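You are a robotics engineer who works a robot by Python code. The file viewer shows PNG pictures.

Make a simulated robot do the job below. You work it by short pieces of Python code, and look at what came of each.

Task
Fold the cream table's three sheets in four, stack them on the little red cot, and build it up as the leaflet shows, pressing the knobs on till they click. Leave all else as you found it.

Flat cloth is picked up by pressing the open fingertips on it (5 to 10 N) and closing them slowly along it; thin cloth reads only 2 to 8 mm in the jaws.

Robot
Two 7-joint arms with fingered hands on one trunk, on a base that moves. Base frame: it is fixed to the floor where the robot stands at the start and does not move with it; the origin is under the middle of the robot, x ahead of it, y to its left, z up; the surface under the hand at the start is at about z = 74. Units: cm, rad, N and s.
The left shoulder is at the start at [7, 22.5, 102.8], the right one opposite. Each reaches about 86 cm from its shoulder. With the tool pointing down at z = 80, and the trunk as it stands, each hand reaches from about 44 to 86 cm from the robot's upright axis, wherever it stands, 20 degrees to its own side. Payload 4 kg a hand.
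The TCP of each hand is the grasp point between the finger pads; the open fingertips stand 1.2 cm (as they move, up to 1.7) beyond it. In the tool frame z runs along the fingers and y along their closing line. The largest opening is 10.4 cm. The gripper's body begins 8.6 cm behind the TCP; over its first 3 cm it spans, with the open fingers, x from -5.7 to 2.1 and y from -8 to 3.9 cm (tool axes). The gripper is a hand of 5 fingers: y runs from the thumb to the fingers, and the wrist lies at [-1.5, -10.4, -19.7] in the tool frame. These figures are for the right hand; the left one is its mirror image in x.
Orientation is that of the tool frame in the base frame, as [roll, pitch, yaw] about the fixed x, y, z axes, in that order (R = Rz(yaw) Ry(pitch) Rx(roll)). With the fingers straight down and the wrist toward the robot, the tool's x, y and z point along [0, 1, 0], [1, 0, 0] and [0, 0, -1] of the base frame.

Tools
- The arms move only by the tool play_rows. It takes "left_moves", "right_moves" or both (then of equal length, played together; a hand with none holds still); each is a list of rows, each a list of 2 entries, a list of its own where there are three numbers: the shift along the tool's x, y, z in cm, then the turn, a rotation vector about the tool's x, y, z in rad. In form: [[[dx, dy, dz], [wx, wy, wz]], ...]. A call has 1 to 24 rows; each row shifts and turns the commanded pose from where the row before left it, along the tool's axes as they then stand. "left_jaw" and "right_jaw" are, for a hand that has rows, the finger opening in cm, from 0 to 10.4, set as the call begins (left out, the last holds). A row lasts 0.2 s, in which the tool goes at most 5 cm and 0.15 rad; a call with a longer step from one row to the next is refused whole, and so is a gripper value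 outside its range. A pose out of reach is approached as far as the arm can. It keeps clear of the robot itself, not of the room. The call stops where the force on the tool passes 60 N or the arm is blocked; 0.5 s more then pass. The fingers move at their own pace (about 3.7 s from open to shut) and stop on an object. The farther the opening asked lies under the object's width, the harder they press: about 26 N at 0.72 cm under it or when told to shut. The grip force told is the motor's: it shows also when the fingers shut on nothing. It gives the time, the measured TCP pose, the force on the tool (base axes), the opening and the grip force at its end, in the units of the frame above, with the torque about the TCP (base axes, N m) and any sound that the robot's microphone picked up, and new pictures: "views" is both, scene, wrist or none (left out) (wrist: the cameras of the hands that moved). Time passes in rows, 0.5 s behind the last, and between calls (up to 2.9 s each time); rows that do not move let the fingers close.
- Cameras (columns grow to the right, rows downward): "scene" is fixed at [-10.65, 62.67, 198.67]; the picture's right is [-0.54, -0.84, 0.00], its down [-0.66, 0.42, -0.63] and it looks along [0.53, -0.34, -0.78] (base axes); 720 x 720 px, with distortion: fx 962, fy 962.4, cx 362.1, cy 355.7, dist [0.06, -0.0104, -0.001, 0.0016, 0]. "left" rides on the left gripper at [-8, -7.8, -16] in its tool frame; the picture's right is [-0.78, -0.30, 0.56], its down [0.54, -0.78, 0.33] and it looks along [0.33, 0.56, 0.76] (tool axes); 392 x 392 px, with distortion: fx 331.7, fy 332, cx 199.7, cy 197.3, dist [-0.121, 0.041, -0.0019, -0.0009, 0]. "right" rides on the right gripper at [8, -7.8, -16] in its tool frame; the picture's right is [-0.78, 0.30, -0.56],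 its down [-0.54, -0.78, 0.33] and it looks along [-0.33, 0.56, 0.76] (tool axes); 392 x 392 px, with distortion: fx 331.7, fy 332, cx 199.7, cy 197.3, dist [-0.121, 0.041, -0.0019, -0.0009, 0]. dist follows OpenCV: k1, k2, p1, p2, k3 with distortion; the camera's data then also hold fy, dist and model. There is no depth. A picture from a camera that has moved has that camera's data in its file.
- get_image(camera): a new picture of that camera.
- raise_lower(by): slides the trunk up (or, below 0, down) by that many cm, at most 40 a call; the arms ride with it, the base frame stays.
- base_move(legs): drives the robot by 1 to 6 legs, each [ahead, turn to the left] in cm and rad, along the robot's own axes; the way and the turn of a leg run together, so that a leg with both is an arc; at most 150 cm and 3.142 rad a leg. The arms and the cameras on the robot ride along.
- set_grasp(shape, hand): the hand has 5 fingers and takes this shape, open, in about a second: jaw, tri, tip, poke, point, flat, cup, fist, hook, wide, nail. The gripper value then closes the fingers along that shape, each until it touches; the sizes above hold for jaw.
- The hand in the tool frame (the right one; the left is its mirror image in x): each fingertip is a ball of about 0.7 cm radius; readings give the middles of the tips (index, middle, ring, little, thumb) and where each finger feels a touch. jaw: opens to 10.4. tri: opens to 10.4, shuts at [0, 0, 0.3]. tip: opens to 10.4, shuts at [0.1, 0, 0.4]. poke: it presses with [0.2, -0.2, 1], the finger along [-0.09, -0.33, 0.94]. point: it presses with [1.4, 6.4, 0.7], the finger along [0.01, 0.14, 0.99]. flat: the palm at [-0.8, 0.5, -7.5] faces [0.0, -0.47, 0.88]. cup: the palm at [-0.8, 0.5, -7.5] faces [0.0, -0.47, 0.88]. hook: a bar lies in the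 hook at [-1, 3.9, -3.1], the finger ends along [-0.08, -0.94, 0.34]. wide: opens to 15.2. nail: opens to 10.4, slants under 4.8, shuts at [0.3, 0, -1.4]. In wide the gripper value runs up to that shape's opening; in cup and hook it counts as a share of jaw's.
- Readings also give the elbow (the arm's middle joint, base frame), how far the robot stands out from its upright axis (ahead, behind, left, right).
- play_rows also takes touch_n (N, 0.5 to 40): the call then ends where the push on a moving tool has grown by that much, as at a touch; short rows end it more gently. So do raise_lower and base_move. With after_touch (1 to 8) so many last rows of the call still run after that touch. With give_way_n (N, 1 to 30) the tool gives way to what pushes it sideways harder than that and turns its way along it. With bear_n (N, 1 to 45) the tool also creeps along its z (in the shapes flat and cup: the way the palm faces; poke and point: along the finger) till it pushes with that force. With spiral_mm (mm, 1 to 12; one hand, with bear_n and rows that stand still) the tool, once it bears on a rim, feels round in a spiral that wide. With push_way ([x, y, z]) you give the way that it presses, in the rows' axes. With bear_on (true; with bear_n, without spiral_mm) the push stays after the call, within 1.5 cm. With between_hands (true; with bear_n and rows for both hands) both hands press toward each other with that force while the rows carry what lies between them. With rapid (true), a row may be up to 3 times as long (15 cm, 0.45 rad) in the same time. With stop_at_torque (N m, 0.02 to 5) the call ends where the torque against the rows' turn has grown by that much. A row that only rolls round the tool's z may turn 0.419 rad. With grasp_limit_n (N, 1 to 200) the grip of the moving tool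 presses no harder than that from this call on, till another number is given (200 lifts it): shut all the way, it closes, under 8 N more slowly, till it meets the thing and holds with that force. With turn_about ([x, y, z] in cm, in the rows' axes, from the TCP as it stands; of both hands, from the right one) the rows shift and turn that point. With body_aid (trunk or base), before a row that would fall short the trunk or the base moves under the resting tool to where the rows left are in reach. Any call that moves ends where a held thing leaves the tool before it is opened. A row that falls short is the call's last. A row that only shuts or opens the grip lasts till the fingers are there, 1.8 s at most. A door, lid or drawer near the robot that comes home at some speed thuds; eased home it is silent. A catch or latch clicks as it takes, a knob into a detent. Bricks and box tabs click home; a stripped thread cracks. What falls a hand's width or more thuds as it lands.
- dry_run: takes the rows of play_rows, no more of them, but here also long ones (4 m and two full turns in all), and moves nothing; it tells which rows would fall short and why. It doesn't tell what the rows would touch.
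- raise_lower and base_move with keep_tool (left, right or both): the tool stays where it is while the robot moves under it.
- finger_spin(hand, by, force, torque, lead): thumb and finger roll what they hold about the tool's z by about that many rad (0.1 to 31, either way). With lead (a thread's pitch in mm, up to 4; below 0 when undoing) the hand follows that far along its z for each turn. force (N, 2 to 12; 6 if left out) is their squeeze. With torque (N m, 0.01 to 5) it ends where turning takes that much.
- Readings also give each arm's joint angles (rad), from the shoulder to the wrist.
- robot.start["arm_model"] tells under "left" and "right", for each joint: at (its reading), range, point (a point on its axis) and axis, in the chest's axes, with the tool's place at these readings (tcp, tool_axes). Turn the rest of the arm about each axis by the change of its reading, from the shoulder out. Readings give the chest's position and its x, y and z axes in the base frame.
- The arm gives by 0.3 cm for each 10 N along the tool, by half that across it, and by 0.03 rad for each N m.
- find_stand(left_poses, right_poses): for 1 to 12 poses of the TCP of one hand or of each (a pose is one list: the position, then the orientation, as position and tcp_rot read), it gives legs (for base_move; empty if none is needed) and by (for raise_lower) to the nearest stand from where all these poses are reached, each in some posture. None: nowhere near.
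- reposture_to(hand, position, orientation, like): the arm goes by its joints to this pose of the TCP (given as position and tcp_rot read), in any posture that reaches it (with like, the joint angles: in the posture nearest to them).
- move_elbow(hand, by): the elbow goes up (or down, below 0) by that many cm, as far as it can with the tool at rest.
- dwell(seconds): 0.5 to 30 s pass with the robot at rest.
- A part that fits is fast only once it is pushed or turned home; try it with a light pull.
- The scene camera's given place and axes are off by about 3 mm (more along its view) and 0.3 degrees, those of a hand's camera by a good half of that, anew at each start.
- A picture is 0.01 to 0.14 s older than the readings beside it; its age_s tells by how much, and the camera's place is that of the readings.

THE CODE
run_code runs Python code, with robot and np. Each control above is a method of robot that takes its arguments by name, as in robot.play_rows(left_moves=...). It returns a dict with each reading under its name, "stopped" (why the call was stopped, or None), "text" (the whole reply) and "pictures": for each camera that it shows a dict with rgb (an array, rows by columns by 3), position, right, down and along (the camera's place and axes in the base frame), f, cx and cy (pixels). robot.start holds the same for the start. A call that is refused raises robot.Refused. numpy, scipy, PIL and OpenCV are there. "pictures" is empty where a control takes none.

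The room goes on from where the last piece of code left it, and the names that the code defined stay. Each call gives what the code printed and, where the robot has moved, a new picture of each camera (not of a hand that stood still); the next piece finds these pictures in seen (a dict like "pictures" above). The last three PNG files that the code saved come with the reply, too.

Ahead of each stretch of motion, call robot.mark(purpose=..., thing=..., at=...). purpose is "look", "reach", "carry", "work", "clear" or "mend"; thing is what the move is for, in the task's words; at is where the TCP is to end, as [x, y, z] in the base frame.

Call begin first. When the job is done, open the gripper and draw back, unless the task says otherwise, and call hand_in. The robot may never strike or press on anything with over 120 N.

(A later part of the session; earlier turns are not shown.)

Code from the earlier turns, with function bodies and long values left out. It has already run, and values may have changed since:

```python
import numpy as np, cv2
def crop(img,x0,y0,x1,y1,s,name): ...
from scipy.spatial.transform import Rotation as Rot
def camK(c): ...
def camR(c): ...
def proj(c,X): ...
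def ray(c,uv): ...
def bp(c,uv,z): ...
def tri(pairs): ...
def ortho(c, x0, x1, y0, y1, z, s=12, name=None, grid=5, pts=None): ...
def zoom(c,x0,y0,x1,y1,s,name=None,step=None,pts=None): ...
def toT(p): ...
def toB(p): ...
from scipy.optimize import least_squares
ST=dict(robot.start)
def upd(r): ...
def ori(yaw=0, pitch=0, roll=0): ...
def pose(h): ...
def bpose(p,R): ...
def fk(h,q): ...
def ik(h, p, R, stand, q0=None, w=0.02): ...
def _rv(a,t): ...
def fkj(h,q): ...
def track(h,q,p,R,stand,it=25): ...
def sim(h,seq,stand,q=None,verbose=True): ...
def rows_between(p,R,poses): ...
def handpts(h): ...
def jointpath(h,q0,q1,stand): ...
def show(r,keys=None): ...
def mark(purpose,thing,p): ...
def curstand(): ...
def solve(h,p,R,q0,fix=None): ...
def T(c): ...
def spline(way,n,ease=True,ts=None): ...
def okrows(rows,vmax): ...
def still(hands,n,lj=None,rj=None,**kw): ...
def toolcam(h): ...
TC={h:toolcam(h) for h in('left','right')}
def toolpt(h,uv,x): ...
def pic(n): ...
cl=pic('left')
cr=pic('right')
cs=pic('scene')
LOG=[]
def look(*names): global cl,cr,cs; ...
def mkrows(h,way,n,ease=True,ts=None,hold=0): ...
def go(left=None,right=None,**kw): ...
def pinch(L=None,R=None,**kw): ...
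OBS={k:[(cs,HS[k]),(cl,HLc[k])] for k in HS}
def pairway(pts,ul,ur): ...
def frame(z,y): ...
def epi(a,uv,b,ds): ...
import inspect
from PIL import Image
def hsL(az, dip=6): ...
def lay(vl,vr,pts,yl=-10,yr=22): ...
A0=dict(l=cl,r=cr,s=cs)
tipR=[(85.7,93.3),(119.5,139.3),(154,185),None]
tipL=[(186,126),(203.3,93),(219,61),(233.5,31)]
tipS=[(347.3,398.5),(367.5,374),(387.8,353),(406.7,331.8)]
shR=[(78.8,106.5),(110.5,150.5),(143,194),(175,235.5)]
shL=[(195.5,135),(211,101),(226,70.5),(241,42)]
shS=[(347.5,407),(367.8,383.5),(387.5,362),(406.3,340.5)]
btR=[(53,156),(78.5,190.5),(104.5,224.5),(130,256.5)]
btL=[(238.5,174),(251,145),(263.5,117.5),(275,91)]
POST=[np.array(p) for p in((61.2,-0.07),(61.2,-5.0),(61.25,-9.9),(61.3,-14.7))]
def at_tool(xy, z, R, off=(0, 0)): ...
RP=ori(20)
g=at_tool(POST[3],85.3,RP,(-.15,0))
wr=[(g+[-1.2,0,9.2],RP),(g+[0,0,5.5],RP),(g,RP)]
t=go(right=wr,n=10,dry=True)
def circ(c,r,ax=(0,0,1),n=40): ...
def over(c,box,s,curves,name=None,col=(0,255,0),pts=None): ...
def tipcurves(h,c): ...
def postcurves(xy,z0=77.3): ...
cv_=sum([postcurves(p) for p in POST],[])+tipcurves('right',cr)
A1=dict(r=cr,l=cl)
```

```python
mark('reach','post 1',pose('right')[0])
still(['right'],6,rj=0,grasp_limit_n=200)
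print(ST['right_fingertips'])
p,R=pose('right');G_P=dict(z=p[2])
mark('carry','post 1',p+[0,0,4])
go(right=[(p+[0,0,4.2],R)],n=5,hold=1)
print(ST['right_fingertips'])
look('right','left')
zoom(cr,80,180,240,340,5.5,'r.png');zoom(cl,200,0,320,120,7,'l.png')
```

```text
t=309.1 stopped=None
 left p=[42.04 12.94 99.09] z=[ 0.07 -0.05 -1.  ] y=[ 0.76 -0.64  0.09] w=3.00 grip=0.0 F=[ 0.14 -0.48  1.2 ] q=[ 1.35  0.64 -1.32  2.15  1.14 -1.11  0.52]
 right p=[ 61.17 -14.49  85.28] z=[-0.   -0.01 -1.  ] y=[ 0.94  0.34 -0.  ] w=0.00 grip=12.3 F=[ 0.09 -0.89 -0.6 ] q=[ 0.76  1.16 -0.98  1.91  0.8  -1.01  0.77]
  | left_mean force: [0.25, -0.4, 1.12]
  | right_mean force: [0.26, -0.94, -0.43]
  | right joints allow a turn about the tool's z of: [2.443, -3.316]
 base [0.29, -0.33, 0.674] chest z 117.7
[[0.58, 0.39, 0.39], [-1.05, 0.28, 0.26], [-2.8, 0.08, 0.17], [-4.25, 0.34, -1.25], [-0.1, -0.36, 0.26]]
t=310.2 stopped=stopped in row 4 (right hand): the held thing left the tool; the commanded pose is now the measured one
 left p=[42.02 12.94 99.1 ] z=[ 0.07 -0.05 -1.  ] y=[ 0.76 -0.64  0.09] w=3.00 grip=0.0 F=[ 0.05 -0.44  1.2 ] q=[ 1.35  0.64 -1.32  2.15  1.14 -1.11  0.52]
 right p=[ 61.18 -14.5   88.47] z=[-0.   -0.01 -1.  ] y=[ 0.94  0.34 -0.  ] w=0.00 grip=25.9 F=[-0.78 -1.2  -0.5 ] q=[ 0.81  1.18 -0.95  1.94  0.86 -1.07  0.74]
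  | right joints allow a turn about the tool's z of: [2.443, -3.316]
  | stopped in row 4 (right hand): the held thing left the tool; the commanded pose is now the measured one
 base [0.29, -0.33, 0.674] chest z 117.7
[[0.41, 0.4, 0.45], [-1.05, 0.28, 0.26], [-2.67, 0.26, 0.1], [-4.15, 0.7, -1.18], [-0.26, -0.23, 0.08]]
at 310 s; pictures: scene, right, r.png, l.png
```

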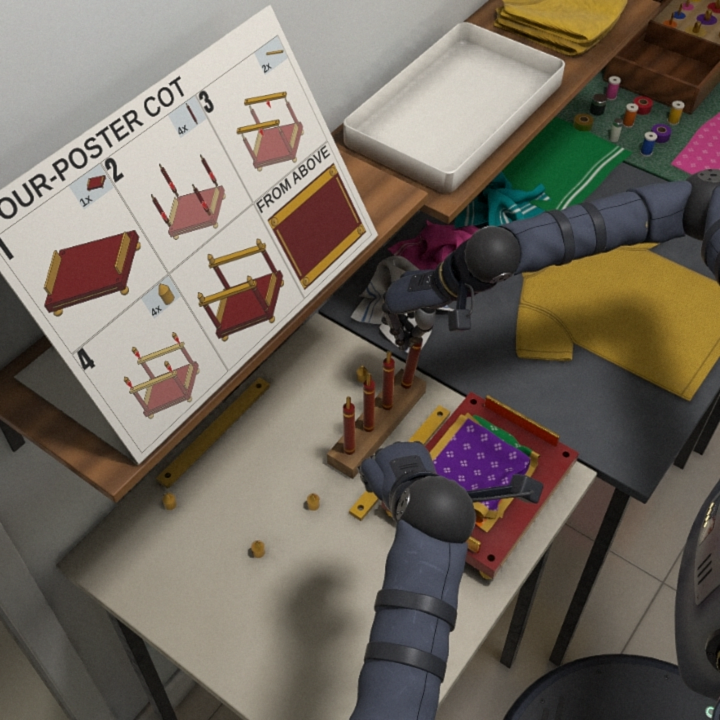

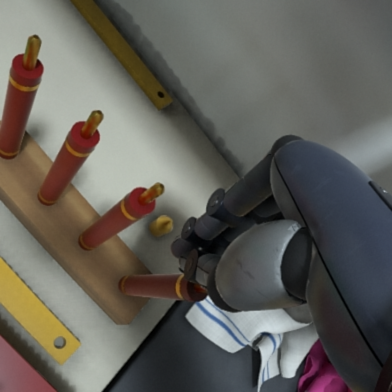

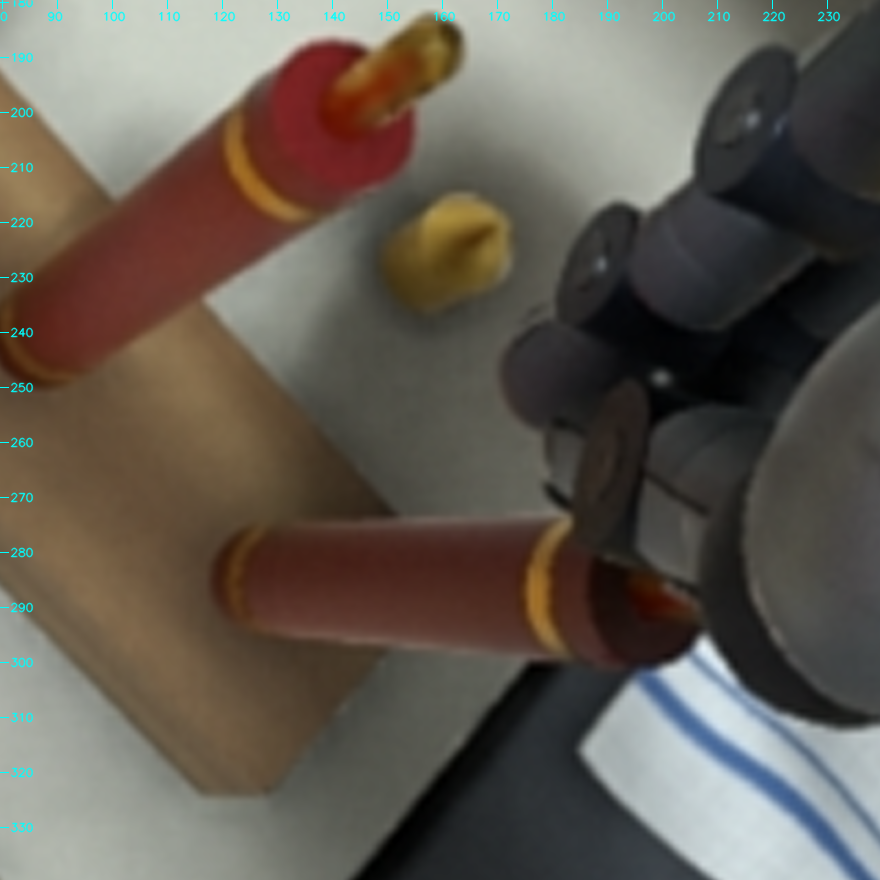

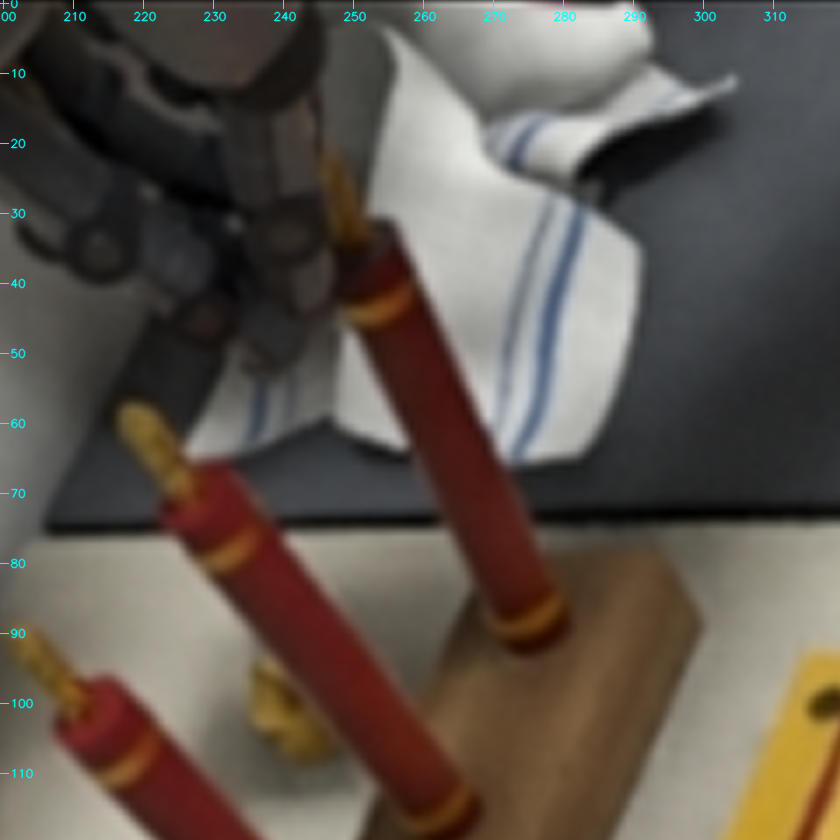

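```python
look('right','left','scene')
A2=dict(r=cr,l=cl,s=cs)
print('sh',tri([(cr,(196,290)),(cl,(252,34))]),'bt',tri([(cr,(128,284.5)),(cl,(275,88.5))]))
print(ST['text'] if 0 else '',ST.get('right_touch'))
cv_=sum([postcurves(p) for p in POST],[])
over(cr,(0,20,260,340),3.2,cv_+tipcurves('right',cr),'r.png')
over(cl,(170,0,330,200),5,cv_+tipcurves('right',cl),'l.png')
over(cs,(315,290,455,485),5,cv_+tipcurves('right',cs),'b.png')
print(robot.dwell(seconds=0.5)['text'])
```

```text
sh (array([ 60.06, -15.95,  88.31]), [0.15, 0.15]) bt (array([ 61.33, -15.02,  77.73]), [0.16, 0.16])
 [None, None, None, None, [0.34, -1.14, 1.32]]
t: 310.7
left_position: [34.75, 26.95, 99.1]
left_tcp_rot: [3.056, -0.002, 1.234]
left_contact_force: [0.2, -0.4, 1.1]
left_mean force: [0.24, -0.41, 1.14]
left_ft_torque: [-0.02, 0.05, 0.07]
left_width: 3.0
left_grip_force: 0.1
left_shape: jaw
left_fingertips: [[-0.62, 2.2, 0.41], [1.07, 2.18, 0.37], [2.73, 2.24, 0.0], [4.22, 2.49, -1.18], [-0.01, -2.37, 0.31]]
left_joint angles: [1.353, 0.641, -1.325, 2.152, 1.136, -1.112, 0.524]
left_elbow: [1.3, 53.0, 112.2]
right_position: [62.39, 8.03, 88.45]
right_tcp_rot: [-3.138, 0.005, 2.283]
right_contact_force: [-0.2, -1.5, -0.7]
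right_mean force: [-0.3, -1.44, -0.55]
right_ft_torque: [0.28, -0.05, -0.11]
right_width: 0.0
right_grip_force: 11.3
right_shape: jaw
right_fingertips: [[0.85, 0.17, 0.43], [-1.24, 0.28, 0.26], [-2.67, 0.26, 0.1], [-4.15, 0.7, -1.18], [-0.18, -0.23, 0.06]]
right_joint angles: [0.808, 1.175, -0.951, 1.939, 0.862, -1.075, 0.742]
right_elbow: [46.8, -29.6, 108.7]
trunk travel left (down, up): [-67.2, 26.8]
robot x, y, heading: [0.29, -0.33, 0.674]
stands out: [58.0, 27.0, 48.0, 60.0]
chest position: [0.02, 0.01, 117.66]
chest axes: [[0.7823, 0.623, -0.0001], [-0.623, 0.7823, 0.0001], [0.0001, 0.0, 1.0]]
at 311 s; pictures: scene, r.png, l.png, b.png
```

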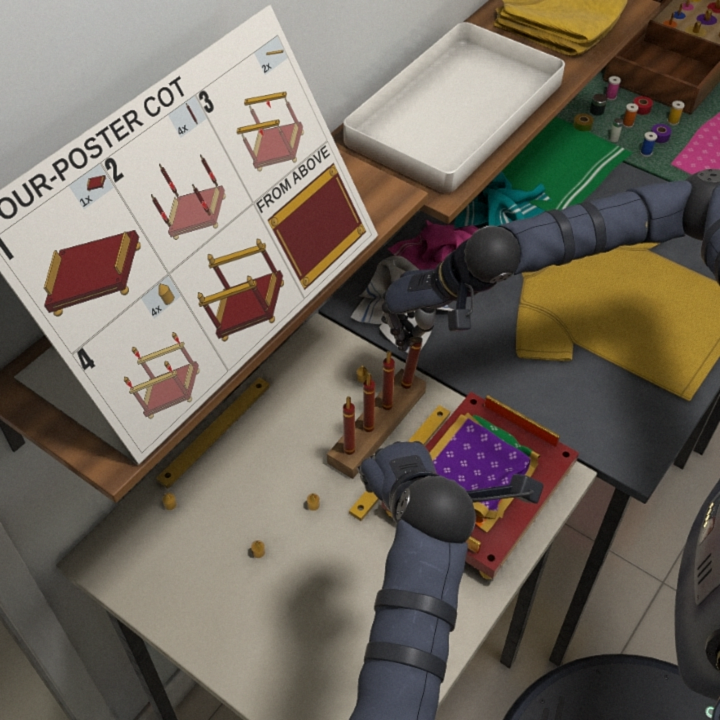

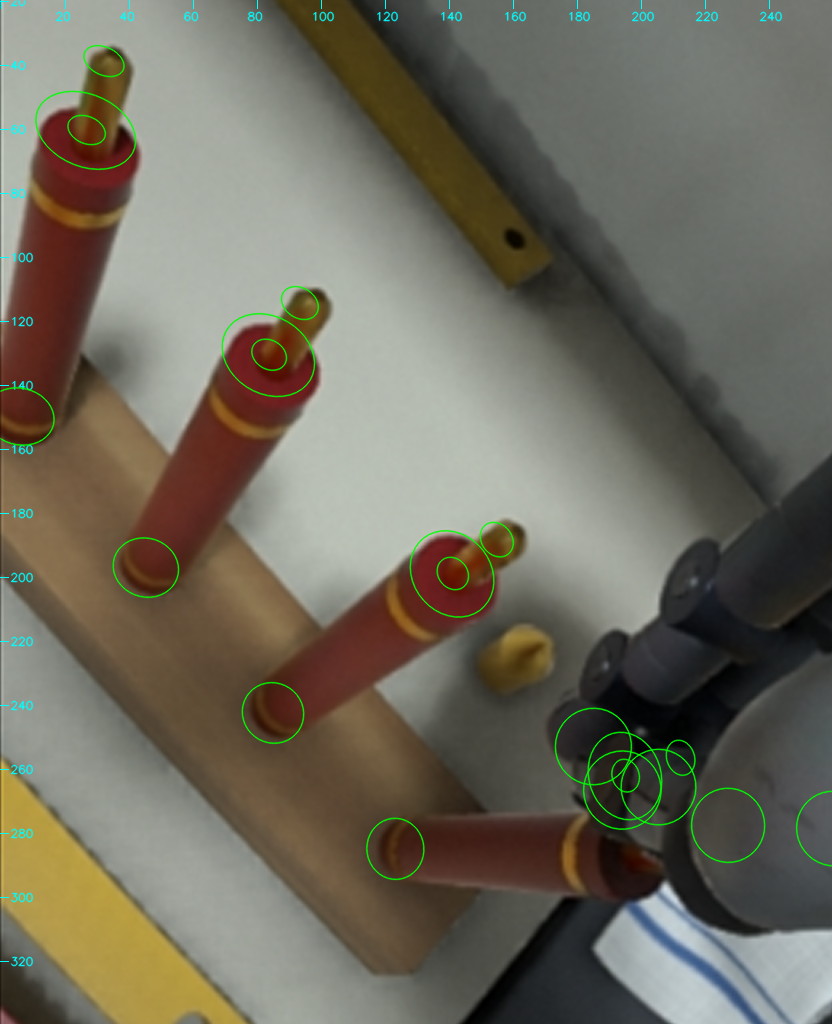

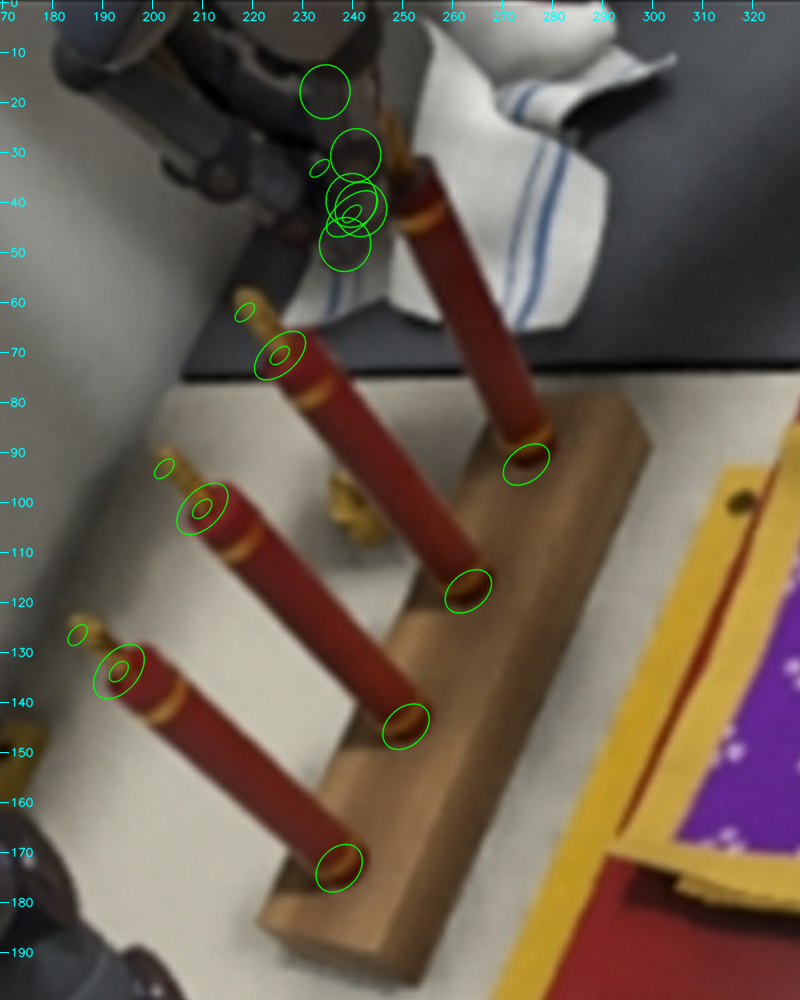

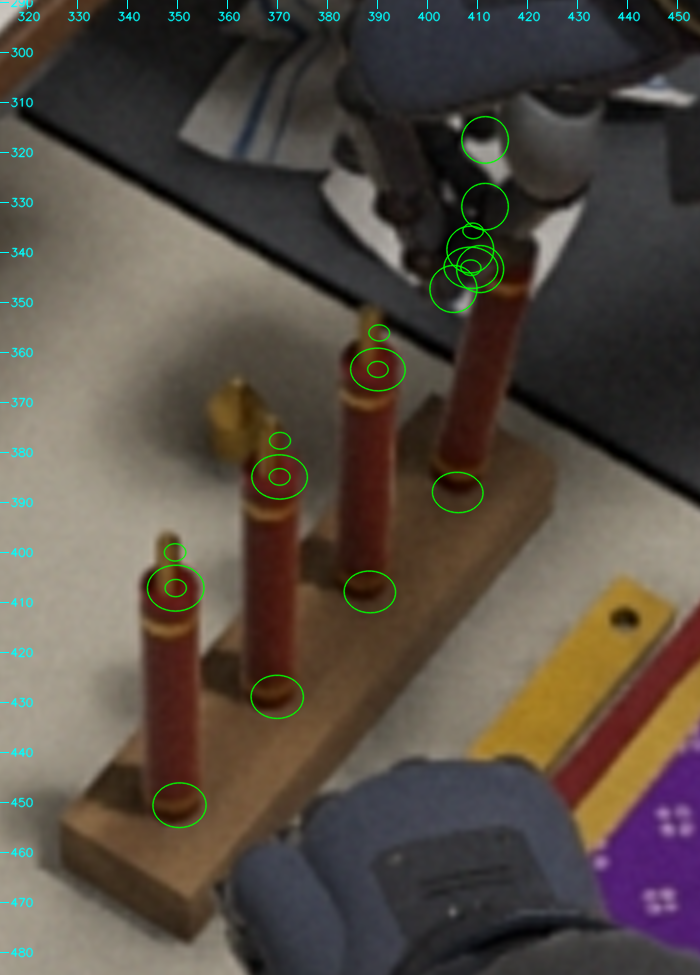

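```python
LM=dict(FL=(50.5,3.23,78.9),FR=(50.75,-17.6,78.9),NR=(34.66,-17.85,78.9),NL=(34.6,3.0,78.9),nL=(55.1,5.5,74.9),nR=(55.1,-15.4,74.9),fL=(81.5,18.5,74.9),fR=(81.7,-2.5,74.9))
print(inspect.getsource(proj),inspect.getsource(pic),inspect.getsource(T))
cand=[];last={}
for i,c in enumerate(LOG):
    if c['t']<195 or c['name']=='scene': continue
    k=c['name']
    if k in last and np.linalg.norm(last[k]-c['position'])<.3: continue
    last[k]=c['position']
    for n,X in LM.items():
        X=np.array(X);d=X-c['position']
        if d@c['along']/np.linalg.norm(d)<.75: continue
        uv=proj(c,X[None])[0]
        if 8<uv[0]<384 and 8<uv[1]<384: cand.append((i,n,uv))
print(len(cand))
tiles=[]
for j,(i,n,uv) in enumerate(cand):
    x,y=np.round(uv).astype(int)
    M=np.array([[1/4,0,x-12+.125-.5],[0,1/4,y-12+.125-.5]]);im=cv2.warpAffine(LOG[i]['rgb'],M,(96,96),flags=cv2.INTER_CUBIC|cv2.WARP_INVERSE_MAP)
    cv2.putText(im,'%d %s%s'%(j,LOG[i]['name'][0],n),(1,10),0,.36,(0,255,255),1);tiles.append(im)
while len(tiles)%12: tiles.append(np.zeros((96,96,3),np.uint8))
Image.fromarray(np.vstack([np.hstack(tiles[k:k+12]) for k in range(0,len(tiles),12)])).save('a.png')
```

```text
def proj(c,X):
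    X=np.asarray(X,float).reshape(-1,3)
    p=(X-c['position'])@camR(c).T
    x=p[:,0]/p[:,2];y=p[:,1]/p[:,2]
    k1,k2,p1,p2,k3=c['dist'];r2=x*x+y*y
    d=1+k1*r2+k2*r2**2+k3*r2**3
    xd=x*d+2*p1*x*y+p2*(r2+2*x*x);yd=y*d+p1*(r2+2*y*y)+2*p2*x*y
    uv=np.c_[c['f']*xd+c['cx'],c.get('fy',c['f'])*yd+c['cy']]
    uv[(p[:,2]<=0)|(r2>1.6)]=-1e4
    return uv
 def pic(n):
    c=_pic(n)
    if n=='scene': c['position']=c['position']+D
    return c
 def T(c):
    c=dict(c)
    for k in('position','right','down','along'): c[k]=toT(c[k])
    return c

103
at 311 s; pictures: a.png
```

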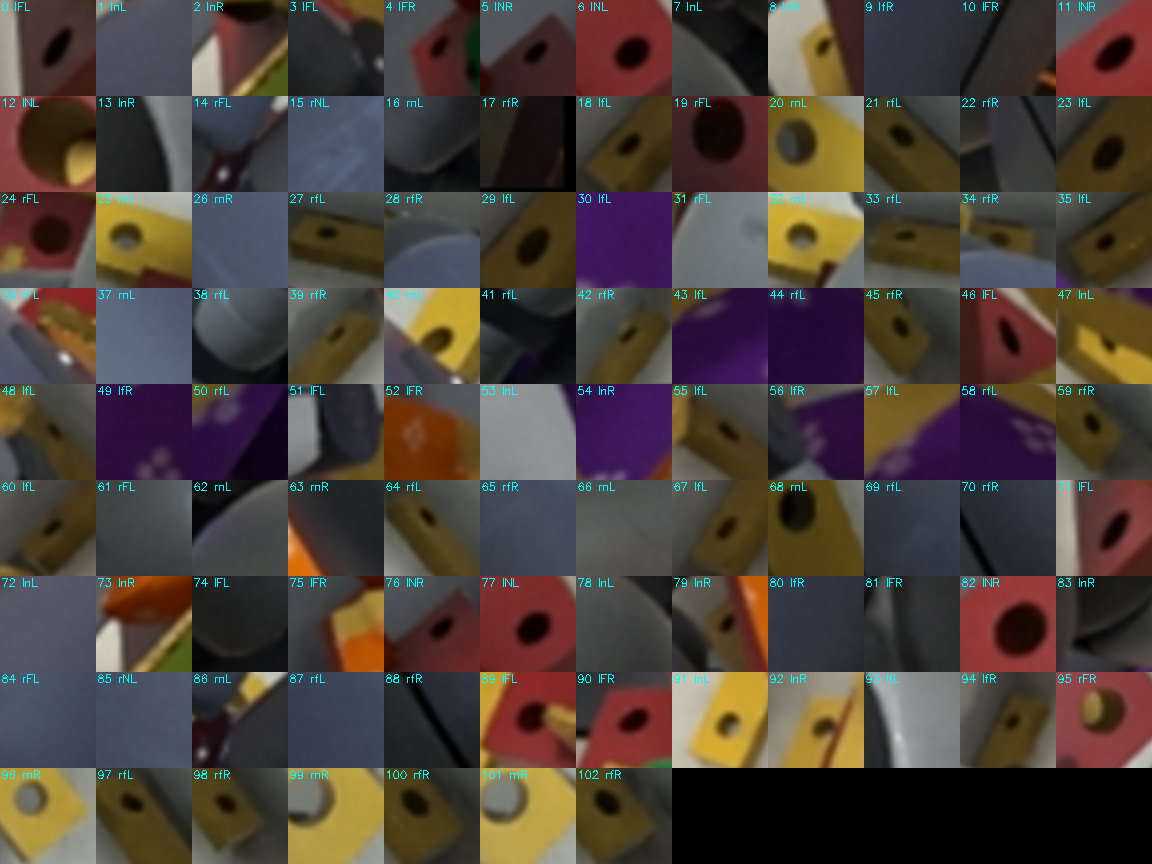

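```python
TL={0:(57,47),4:(439,47),5:(535,52),6:(632,53),8:(824,47),11:(1115,52),12:(58,140),18:(628,143),19:(719,132),20:(796,142),21:(901,136),23:(1108,153),24:(51,235),25:(126,236),27:(327,233),29:(533,245),32:(802,236),33:(904,236),35:(1105,241),39:(338,331),42:(627,334),45:(901,327),46:(1010,337),48:(54,431),55:(728,430),59:(1092,423),60:(53,527),64:(428,517),67:(727,528),68:(797,511),71:(1115,528),76:(441,627),77:(534,627),79:(727,623),82:(1020,629),89:(533,718),90:(634,719),91:(728,724),92:(824,727),94:(1012,721),95:(1103,710),96:(30,797),97:(132,803),98:(226,803),99:(310,798),100:(415,802),101:(504,798),102:(607,802)}
BO=[]
for j,(a,b) in TL.items():
    i,n,uv=cand[j];x,y=np.round(uv).astype(int)
    BO.append((LOG[i],n,np.array([x-12+(a%96+.5)/4-.5,y-12+(b%96+.5)/4-.5])))
def camfix(c,d):
    c=dict(c);M=np.array([c['right'],c['down'],c['along']]).T
    c['position']=c['position']+M@d[:3];M=M@Rot.from_rotvec(np.radians(d[3:6])).as_matrix()
    c['right'],c['down'],c['along']=M.T;return c
names=list(LM)
# fingertips in tool frame
def toolcam(h):
    c=dict(A0[h[0]]);s=1 if h=='right' else -1
    p,R=pose(h);c2=cr if h=='right' else cl
    c['position']=R.T@(c2['position']-p)
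    for k in('right','down','along'): c[k]=R.T@c2[k]
    return c
TCAM={h:toolcam(h) for h in('left','right')}
print({h:TCAM[h]['position'] for h in TCAM})
def res(x,FT=(),sp=.17,sa=.17):
    d={'left':x[:6],'right':x[6:12]};X=x[12:].reshape(-1,3);r=[]
    for c,n,uv in BO:
        P=X[names.index(n)];dist=np.linalg.norm(P-c['position']);sg=np.hypot(.5,.06*332/dist)
        r+=list((proj(camfix(c,d[c['name']]),P)[0]-uv)/sg)
    for h,t,uv in FT: r+=list((proj(camfix(TCAM[h],d[h]),t)[0]-uv)/1.2)
    for h in d: r+=list(d[h][:3]/sp)+list(d[h][3:]/sa)
    r+=list((X[:4,2]-X[:4,2].mean())/.02)+list((X[4:,2]-X[4:,2].mean())/.02)
    return np.array(r)
x0=np.r_[np.zeros(12),np.array([LM[n] for n in names]).ravel()]
s=least_squares(res,x0,loss='soft_l1');print(s.x[:12].reshape(2,6));print(dict(zip(names,s.x[12:].reshape(-1,3))));print(np.abs(s.fun).mean(),np.sort(np.abs(s.fun))[-8:])
d={'left':s.x[:6],'right':s.x[6:12]}
for h,t in(('right',(0.64,2.15,.34)),('right',(0,-2.39,.32)),('left',(-.62,2.2,.41)),('left',(0,-2.37,.31))): print(h,proj(TCAM[h],t),proj(camfix(TCAM[h],d[h]),t))
over(camfix(cl,d['left']),(150,180,270,330),7,tipcurves('left',cl),'l.png')
```

```text
{'left': array([ -8.03,  -7.74, -16.07]), 'right': array([  7.96,  -7.65, -15.94])}
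[[-0.05  0.09 -0.02 -0.07 -0.04 -0.04]
 [ 0.08  0.06 -0.11 -0.33  0.05 -0.08]]
{'FL': array([50.57,  3.09, 78.66]), 'FR': array([ 50.73, -17.71,  78.65]), 'NR': array([ 34.68, -17.75,  78.65]), 'NL': array([34.66,  3.04, 78.65]), 'nL': array([54.67,  5.81, 75.1 ]), 'nR': array([ 54.83, -14.95,  75.1 ]), 'fL': array([81.02, 18.62, 75.1 ]), 'fR': array([81.05, -2.17, 75.1 ])}
0.36983638767359356 [0.85 0.88 1.03 1.17 1.19 1.43 1.93 2.01]
right [[191.91 225.72]] [[190.35 222.64]]
right [[175.75 299.42]] [[174.06 295.65]]
left [[207.91 225.12]] [[208.95 223.22]]
left [[223.56 297.93]] [[224.63 295.77]]
at 311 s; pictures: l.png
```

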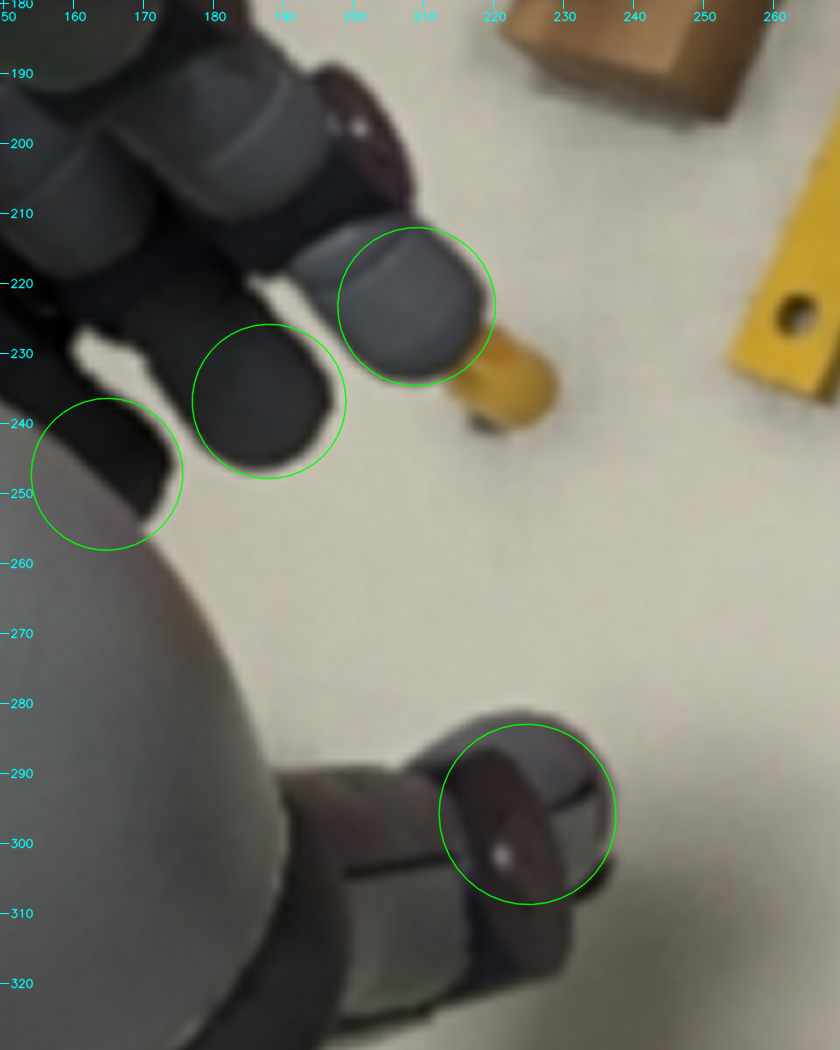

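```python
print({h:{k:np.round(TC[h][k],4).tolist() for k in('position','right','down','along')} if isinstance(TC[h],dict) else TC[h] for h in TC})
np.set_printoptions(precision=3,suppress=True)
print({h:[TCAM[h][k] for k in('position','right','down','along')] for h in TCAM})
# nominal mount: looks at a point on the tool axis
for h,sg in(('right',1),('left',-1)):
    M=np.array([[-.78,.30*sg,-.56*sg],[-.54*sg,-.78,.33],[-.33*sg,.56,.76]]).T
    M0=np.array([TCAM[h][k] for k in('right','down','along')]).T
    U,_,Vt=np.linalg.svd(M);print(h,np.degrees(Rot.from_matrix(M0.T@U@Vt).as_rotvec()))
np.set_printoptions(precision=2,suppress=True)
```

```text
{'left': {'position': [-8.0214, -7.7414, -16.0824], 'right': [-0.7761, -0.2958, 0.5571], 'down': [0.5348, -0.7767, 0.3327], 'along': [0.3342, 0.5562, 0.7608]}, 'right': {'position': [8.0031, -7.6273, -15.9679], 'right': [-0.7764, 0.2963, -0.5563], 'down': [-0.5347, -0.7767, 0.3327], 'along': [-0.3335, 0.5558, 0.7614]}}
{'left': [array([ -8.025,  -7.743, -16.067]), array([-0.776, -0.296,  0.558]), array([ 0.535, -0.776,  0.333]), array([0.335, 0.557, 0.76 ])], 'right': [array([  7.964,  -7.645, -15.943]), array([-0.776,  0.296, -0.556]), array([-0.535, -0.777,  0.333]), array([-0.333,  0.556,  0.761])]}
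right [ 0.065 -0.053 -0.209]
left [0.086 0.136 0.175]
at 311 s; pictures: none, as the robot has not moved
```

```python
FT=[('right',(0.64,2.15,.34),(191.5,221.7)),('right',(0,-2.39,.32),(174,294)),('left',(-.62,2.2,.41),(208.1,223.2)),('left',(1.07,2.18,.37),(186.7,236.3)),('left',(0,-2.37,.31),(224.2,294.5))]
s=least_squares(res,s.x,loss='soft_l1',args=(FT,));CAL={'left':s.x[:6],'right':s.x[6:12]};LM=dict(zip(names,s.x[12:].reshape(-1,3)))
print(CAL,LM,np.abs(s.fun).mean())
_pic2=pic
def pic(n):
    c=_pic2(n)
    if n in CAL: c=camfix(c,CAL[n]);c['cal']=True
    return c
def fx(c): return c if c.get('cal') or c['name']=='scene' else camfix(c,CAL[c['name']])
r0,l0,r1,r2,l2=[fx(c) for c in(A0['r'],A0['l'],A1['r'],A2['r'],A2['l'])]
for i in range(4): print(i,'sh',tri([(r0,shR[i]),(l0,shL[i])]),'bt',tri([(r0,btR[i]),(l0,btL[i])]), 'tip',tri([(r0,tipR[i]),(l0,tipL[i])]) if tipR[i] else '')
print('p3 again',tri([(r1,(166.5,178)),(r0,shR[2]),(l0,shL[2])]))
print('lean sh',tri([(r2,(196,290)),(l2,(252,34))]),'bt',tri([(r2,(128,284.5)),(l2,(275,88.5))]))
def fitpost(obs,x0,L=11.1,R_=.8):
    # obs: (cam,[silhouette points], top centre or None)
    def f(x):
        b=np.array([x[0],x[1],77.5]);t=np.array([x[2],x[3],88.3]);a=(t-b)/np.linalg.norm(t-b);r=[]
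        for c,pts in obs:
            for d in ray(c,np.array(pts)):
                n=np.cross(d,a);n/=np.linalg.norm(n);r.append(abs(n@(b-c['position']))-x[4])
        return r
    s=least_squares(f,np.r_[x0,R_]);return s.x,np.abs(s.fun).max()
zoom(A2['r'],110,255,220,315,9,'r.png');zoom(A2['l'],230,15,300,100,10,'l.png')
```

```text
{'left': array([-0.01,  0.12, -0.06, -0.05, -0.07, -0.02]), 'right': array([ 0.05,  0.13, -0.12, -0.28,  0.07, -0.07])} {'FL': array([50.54,  3.09, 78.66]), 'FR': array([ 50.71, -17.71,  78.65]), 'NR': array([ 34.66, -17.72,  78.65]), 'NL': array([34.63,  3.08, 78.65]), 'nL': array([54.63,  5.8 , 75.1 ]), 'nR': array([ 54.81, -14.96,  75.1 ]), 'fL': array([81.  , 18.61, 75.1 ]), 'fR': array([81.03, -2.17, 75.1 ])} 0.38548866724723596
0 sh (array([61.36, -0.09, 87.81]), [0.06, 0.06]) bt (array([61.36,  0.01, 76.81]), [0.0, 0.0]) tip (array([61.34, -0.11, 89.91]), [0.02, 0.02])
1 sh (array([61.28, -5.12, 88.09]), [0.13, 0.13]) bt (array([61.44, -5.02, 76.91]), [0.06, 0.06]) tip (array([61.45, -5.09, 89.84]), [0.0, 0.0])
2 sh (array([ 61.4 , -10.05,  88.09]), [0.16, 0.16]) bt (array([ 61.55, -10.06,  76.89]), [0.05, 0.05]) tip (array([ 61.54, -10.09,  89.92]), [0.01, 0.01])
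3 sh (array([ 61.48, -14.94,  88.06]), [0.08, 0.08]) bt (array([ 61.57, -14.95,  77.13]), [0.01, 0.01]) tip 
p3 again (array([ 61.36, -10.05,  88.07]), [0.09, 0.12, 0.2])
lean sh (array([ 60.26, -16.21,  87.99]), [0.02, 0.02]) bt (array([ 61.48, -15.23,  77.35]), [0.04, 0.04])
at 311 s; pictures: r.png, l.png
```

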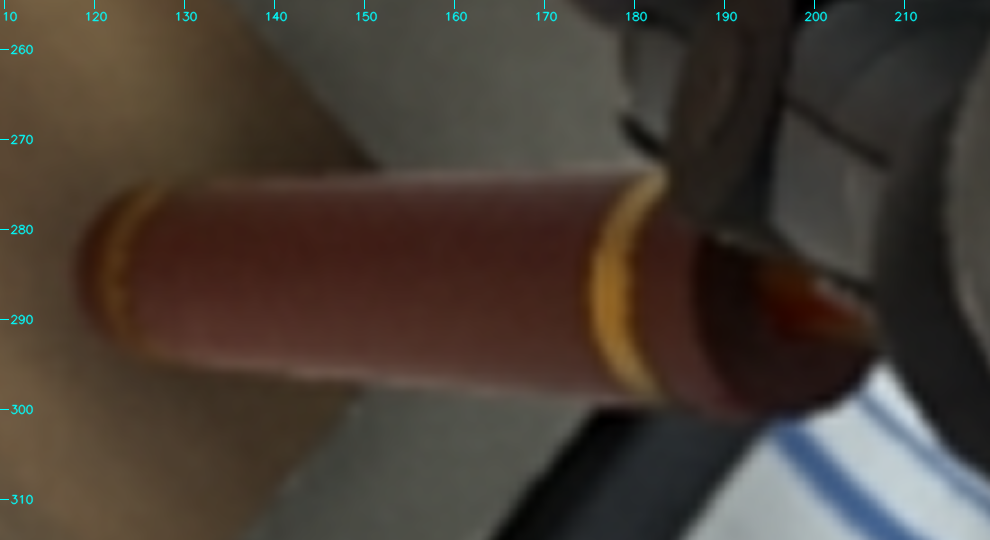

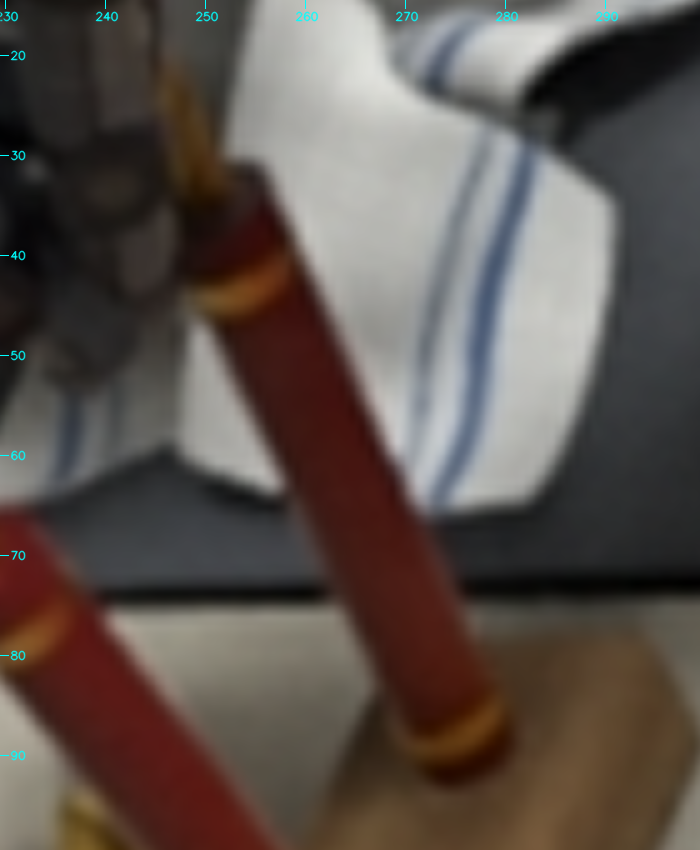

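```python
x,e=fitpost([(r2,[(130,274.4),(150,273.7),(175,272.9),(132,294.8),(150,296.7),(175,299.2)]),(l2,[(259.8,40),(264.8,50),(269.8,60.5),(278,80),(251.6,49),(256.3,59),(258.8,64),(267,82)])],(61.5,-15.2,60.2,-16.2));print(x,e)
b=np.array([x[0],x[1],77.5]);tp=np.array([x[2],x[3],88.3]);ax=(tp-b)/np.linalg.norm(tp-b);print(ax,np.degrees(np.arccos(ax[2])))
Rt=frame(-ax,ori(20)[:,1]);c0=b+ax*(85.3-77.5)/ax[2];g=c0+.12*Rt[:,0];print(g)
p,R=pose('right')
w1=[(p+[0,0,4.3],R)];w2=[(g+ax*6.6,Rt),(g+ax*4,Rt),(g,Rt)]
t=go(right=w1+w2,n=12,dry=True)
if 'every row' in t and e<.06:
    mark('mend','post 1 (slid out of the fingers)',g)
    go(right=w1,n=4,quiet=True)
    go(right=w2,n=13,rj=3.0,ts=[0,5,7,11],hold=1)
    look('right','left')
    cv_=[circ(b+ax*s_,.8,ax) for s_ in(-.2,5,10.7)]
    over(cr,(110,190,270,330),6,cv_+tipcurves('right',cr),'r.png');over(cl,(200,0,320,120),7,cv_+tipcurves('right',cl),'l.png')
```

```text
[ 60.63 -14.46  59.89 -15.63   0.78] 0.06470856924271906
[-0.07 -0.11  0.99] 7.313511331982059
[ 60.05 -15.19  85.31]
dry n=12: every row is in reach
at 311 s; pictures: scene
```

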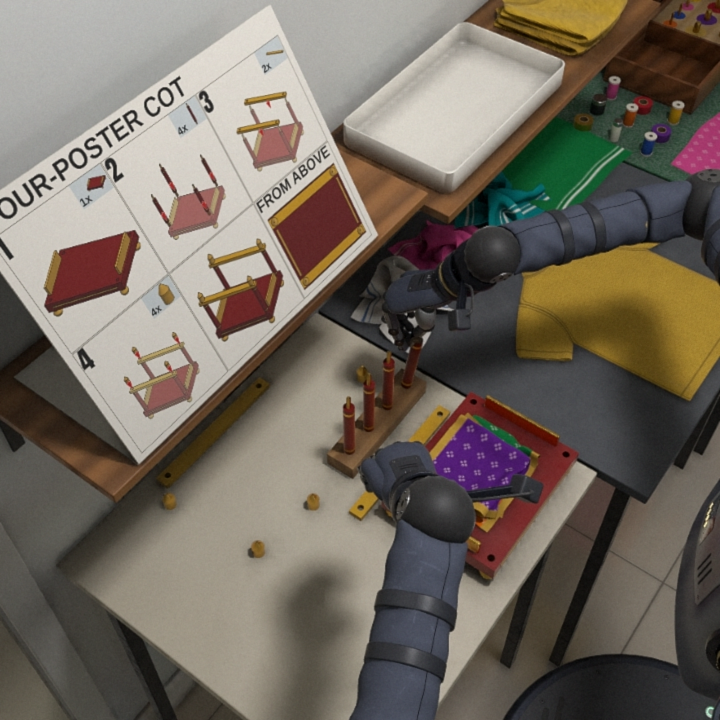

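```python
b=np.array([61.5,-15.2,77.1]);tp=np.array([60.26,-16.17,88.0]);ax=(tp-b)/np.linalg.norm(tp-b);print(ax,np.linalg.norm(tp-b))
cv_=[circ(b,.8,ax),circ(tp,.8,ax),circ(tp,.3,ax),circ(tp+ax*1.8,.3,ax)]
POST=[np.array(p) for p in((61.35,-0.2),(61.43,-5.2),(61.5,-10.2),(61.55,-15.15))]
def postcurves(xy,z0=76.95): return [circ((*xy,z0),.8),circ((*xy,z0+11.05),.8),circ((*xy,z0+11.05),.3),circ((*xy,z0+12.85),.3)]
cv2_=sum([postcurves(p) for p in POST[:3]],[])
over(r2,(0,20,240,330),3.6,cv_+cv2_,'r.png');over(l2,(170,0,300,190),5.5,cv_+cv2_,'l.png')
```

```text
[-0.11 -0.09  0.99] 11.013105828965784
at 311 s; pictures: r.png, l.png
```

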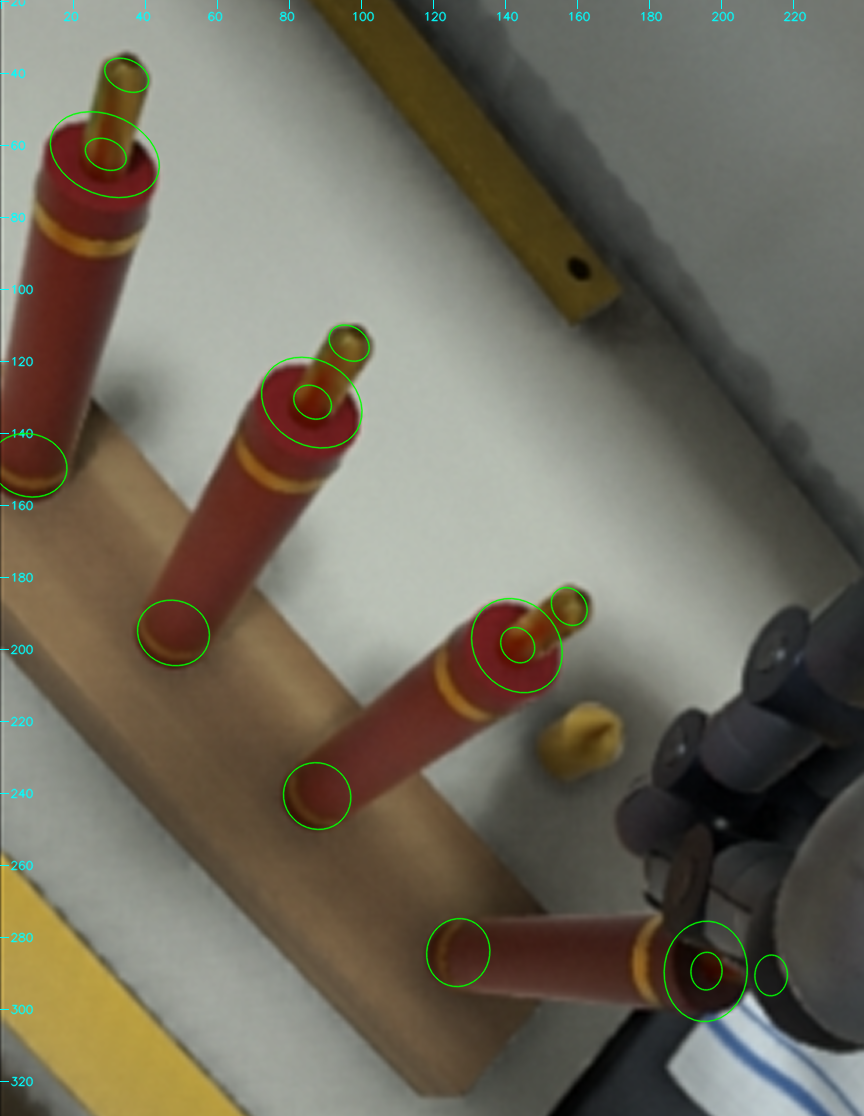

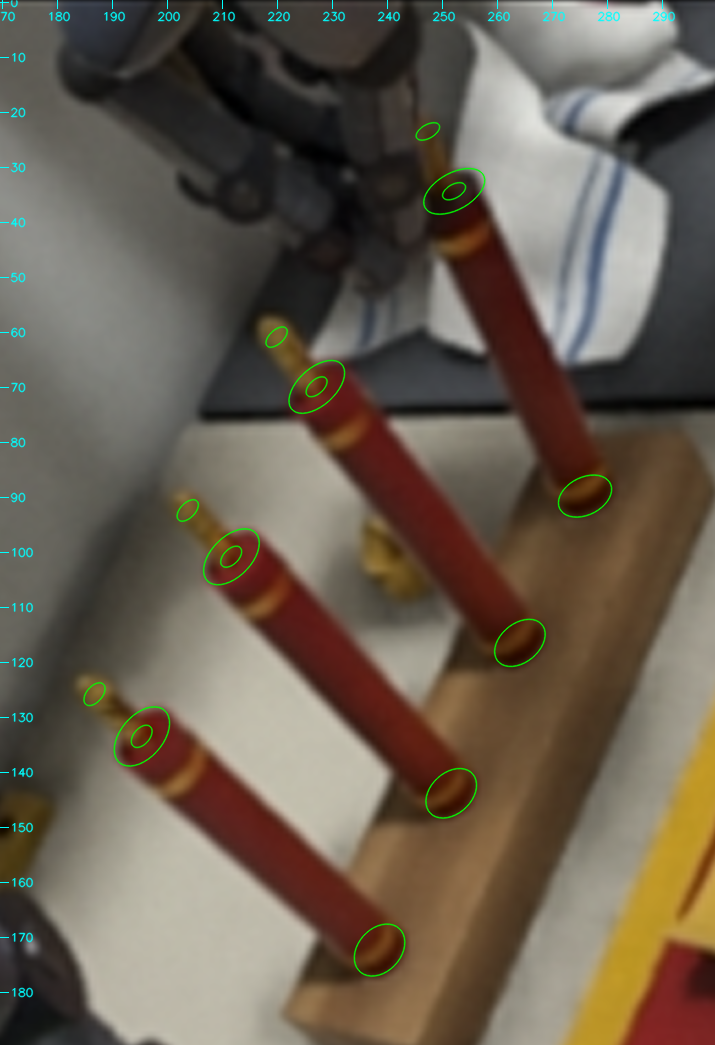

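```python
tp=np.array([60.35,-16.15,88.0]);ax=(tp-b)/np.linalg.norm(tp-b)
Rt=frame(-ax,ori(20)[:,1]);c0=b+ax*(85.3-b[2])/ax[2];g=c0+.12*Rt[:,0];print(g)
p,R=pose('right')
w1=[(p+[0,0,4.3],R)];w2=[(g+ax*7,Rt),(g+ax*4,Rt),(g,Rt)]
t=go(right=w1+w2,n=12,dry=True)
if 'every row' in t:
    mark('mend','post 1 (slid out of the fingers)',g)
    go(right=w1,n=4,quiet=True)
    go(right=w2,n=13,rj=3.0,ts=[0,5,7.5,11],hold=1)
    look('right','left')
    cv_=[circ(b,.75,ax),circ(tp,.75,ax)]
    over(cr,(110,190,270,330),6,cv_+tipcurves('right',cr),'r.png');over(cl,(200,0,320,120),7,cv_+tipcurves('right',cl),'l.png')
```

```text
[ 60.59 -15.8   85.31]
dry n=12: every row is in reach
t=315.3 stopped=None
 left p=[42.03 12.93 99.1 ] z=[ 0.07 -0.05 -1.  ] y=[ 0.76 -0.64  0.09] w=3.00 grip=0.0 F=[ 0.01 -0.54  0.5 ] q=[ 1.35  0.64 -1.32  2.15  1.14 -1.11  0.52]
 right p=[ 60.62 -15.83  85.26] z=[ 0.1   0.09 -0.99] y=[0.93 0.34 0.13] w=2.96 grip=0.0 F=[-1.11 -0.97  0.4 ] q=[ 0.63  1.26 -0.94  1.97  0.68 -0.8   0.89]
  | right joints allow a turn about the tool's z of: [2.269, -3.491]
 base [0.29, -0.33, 0.674] chest z 117.7
at 315 s; pictures: scene, right, r.png, l.png
```

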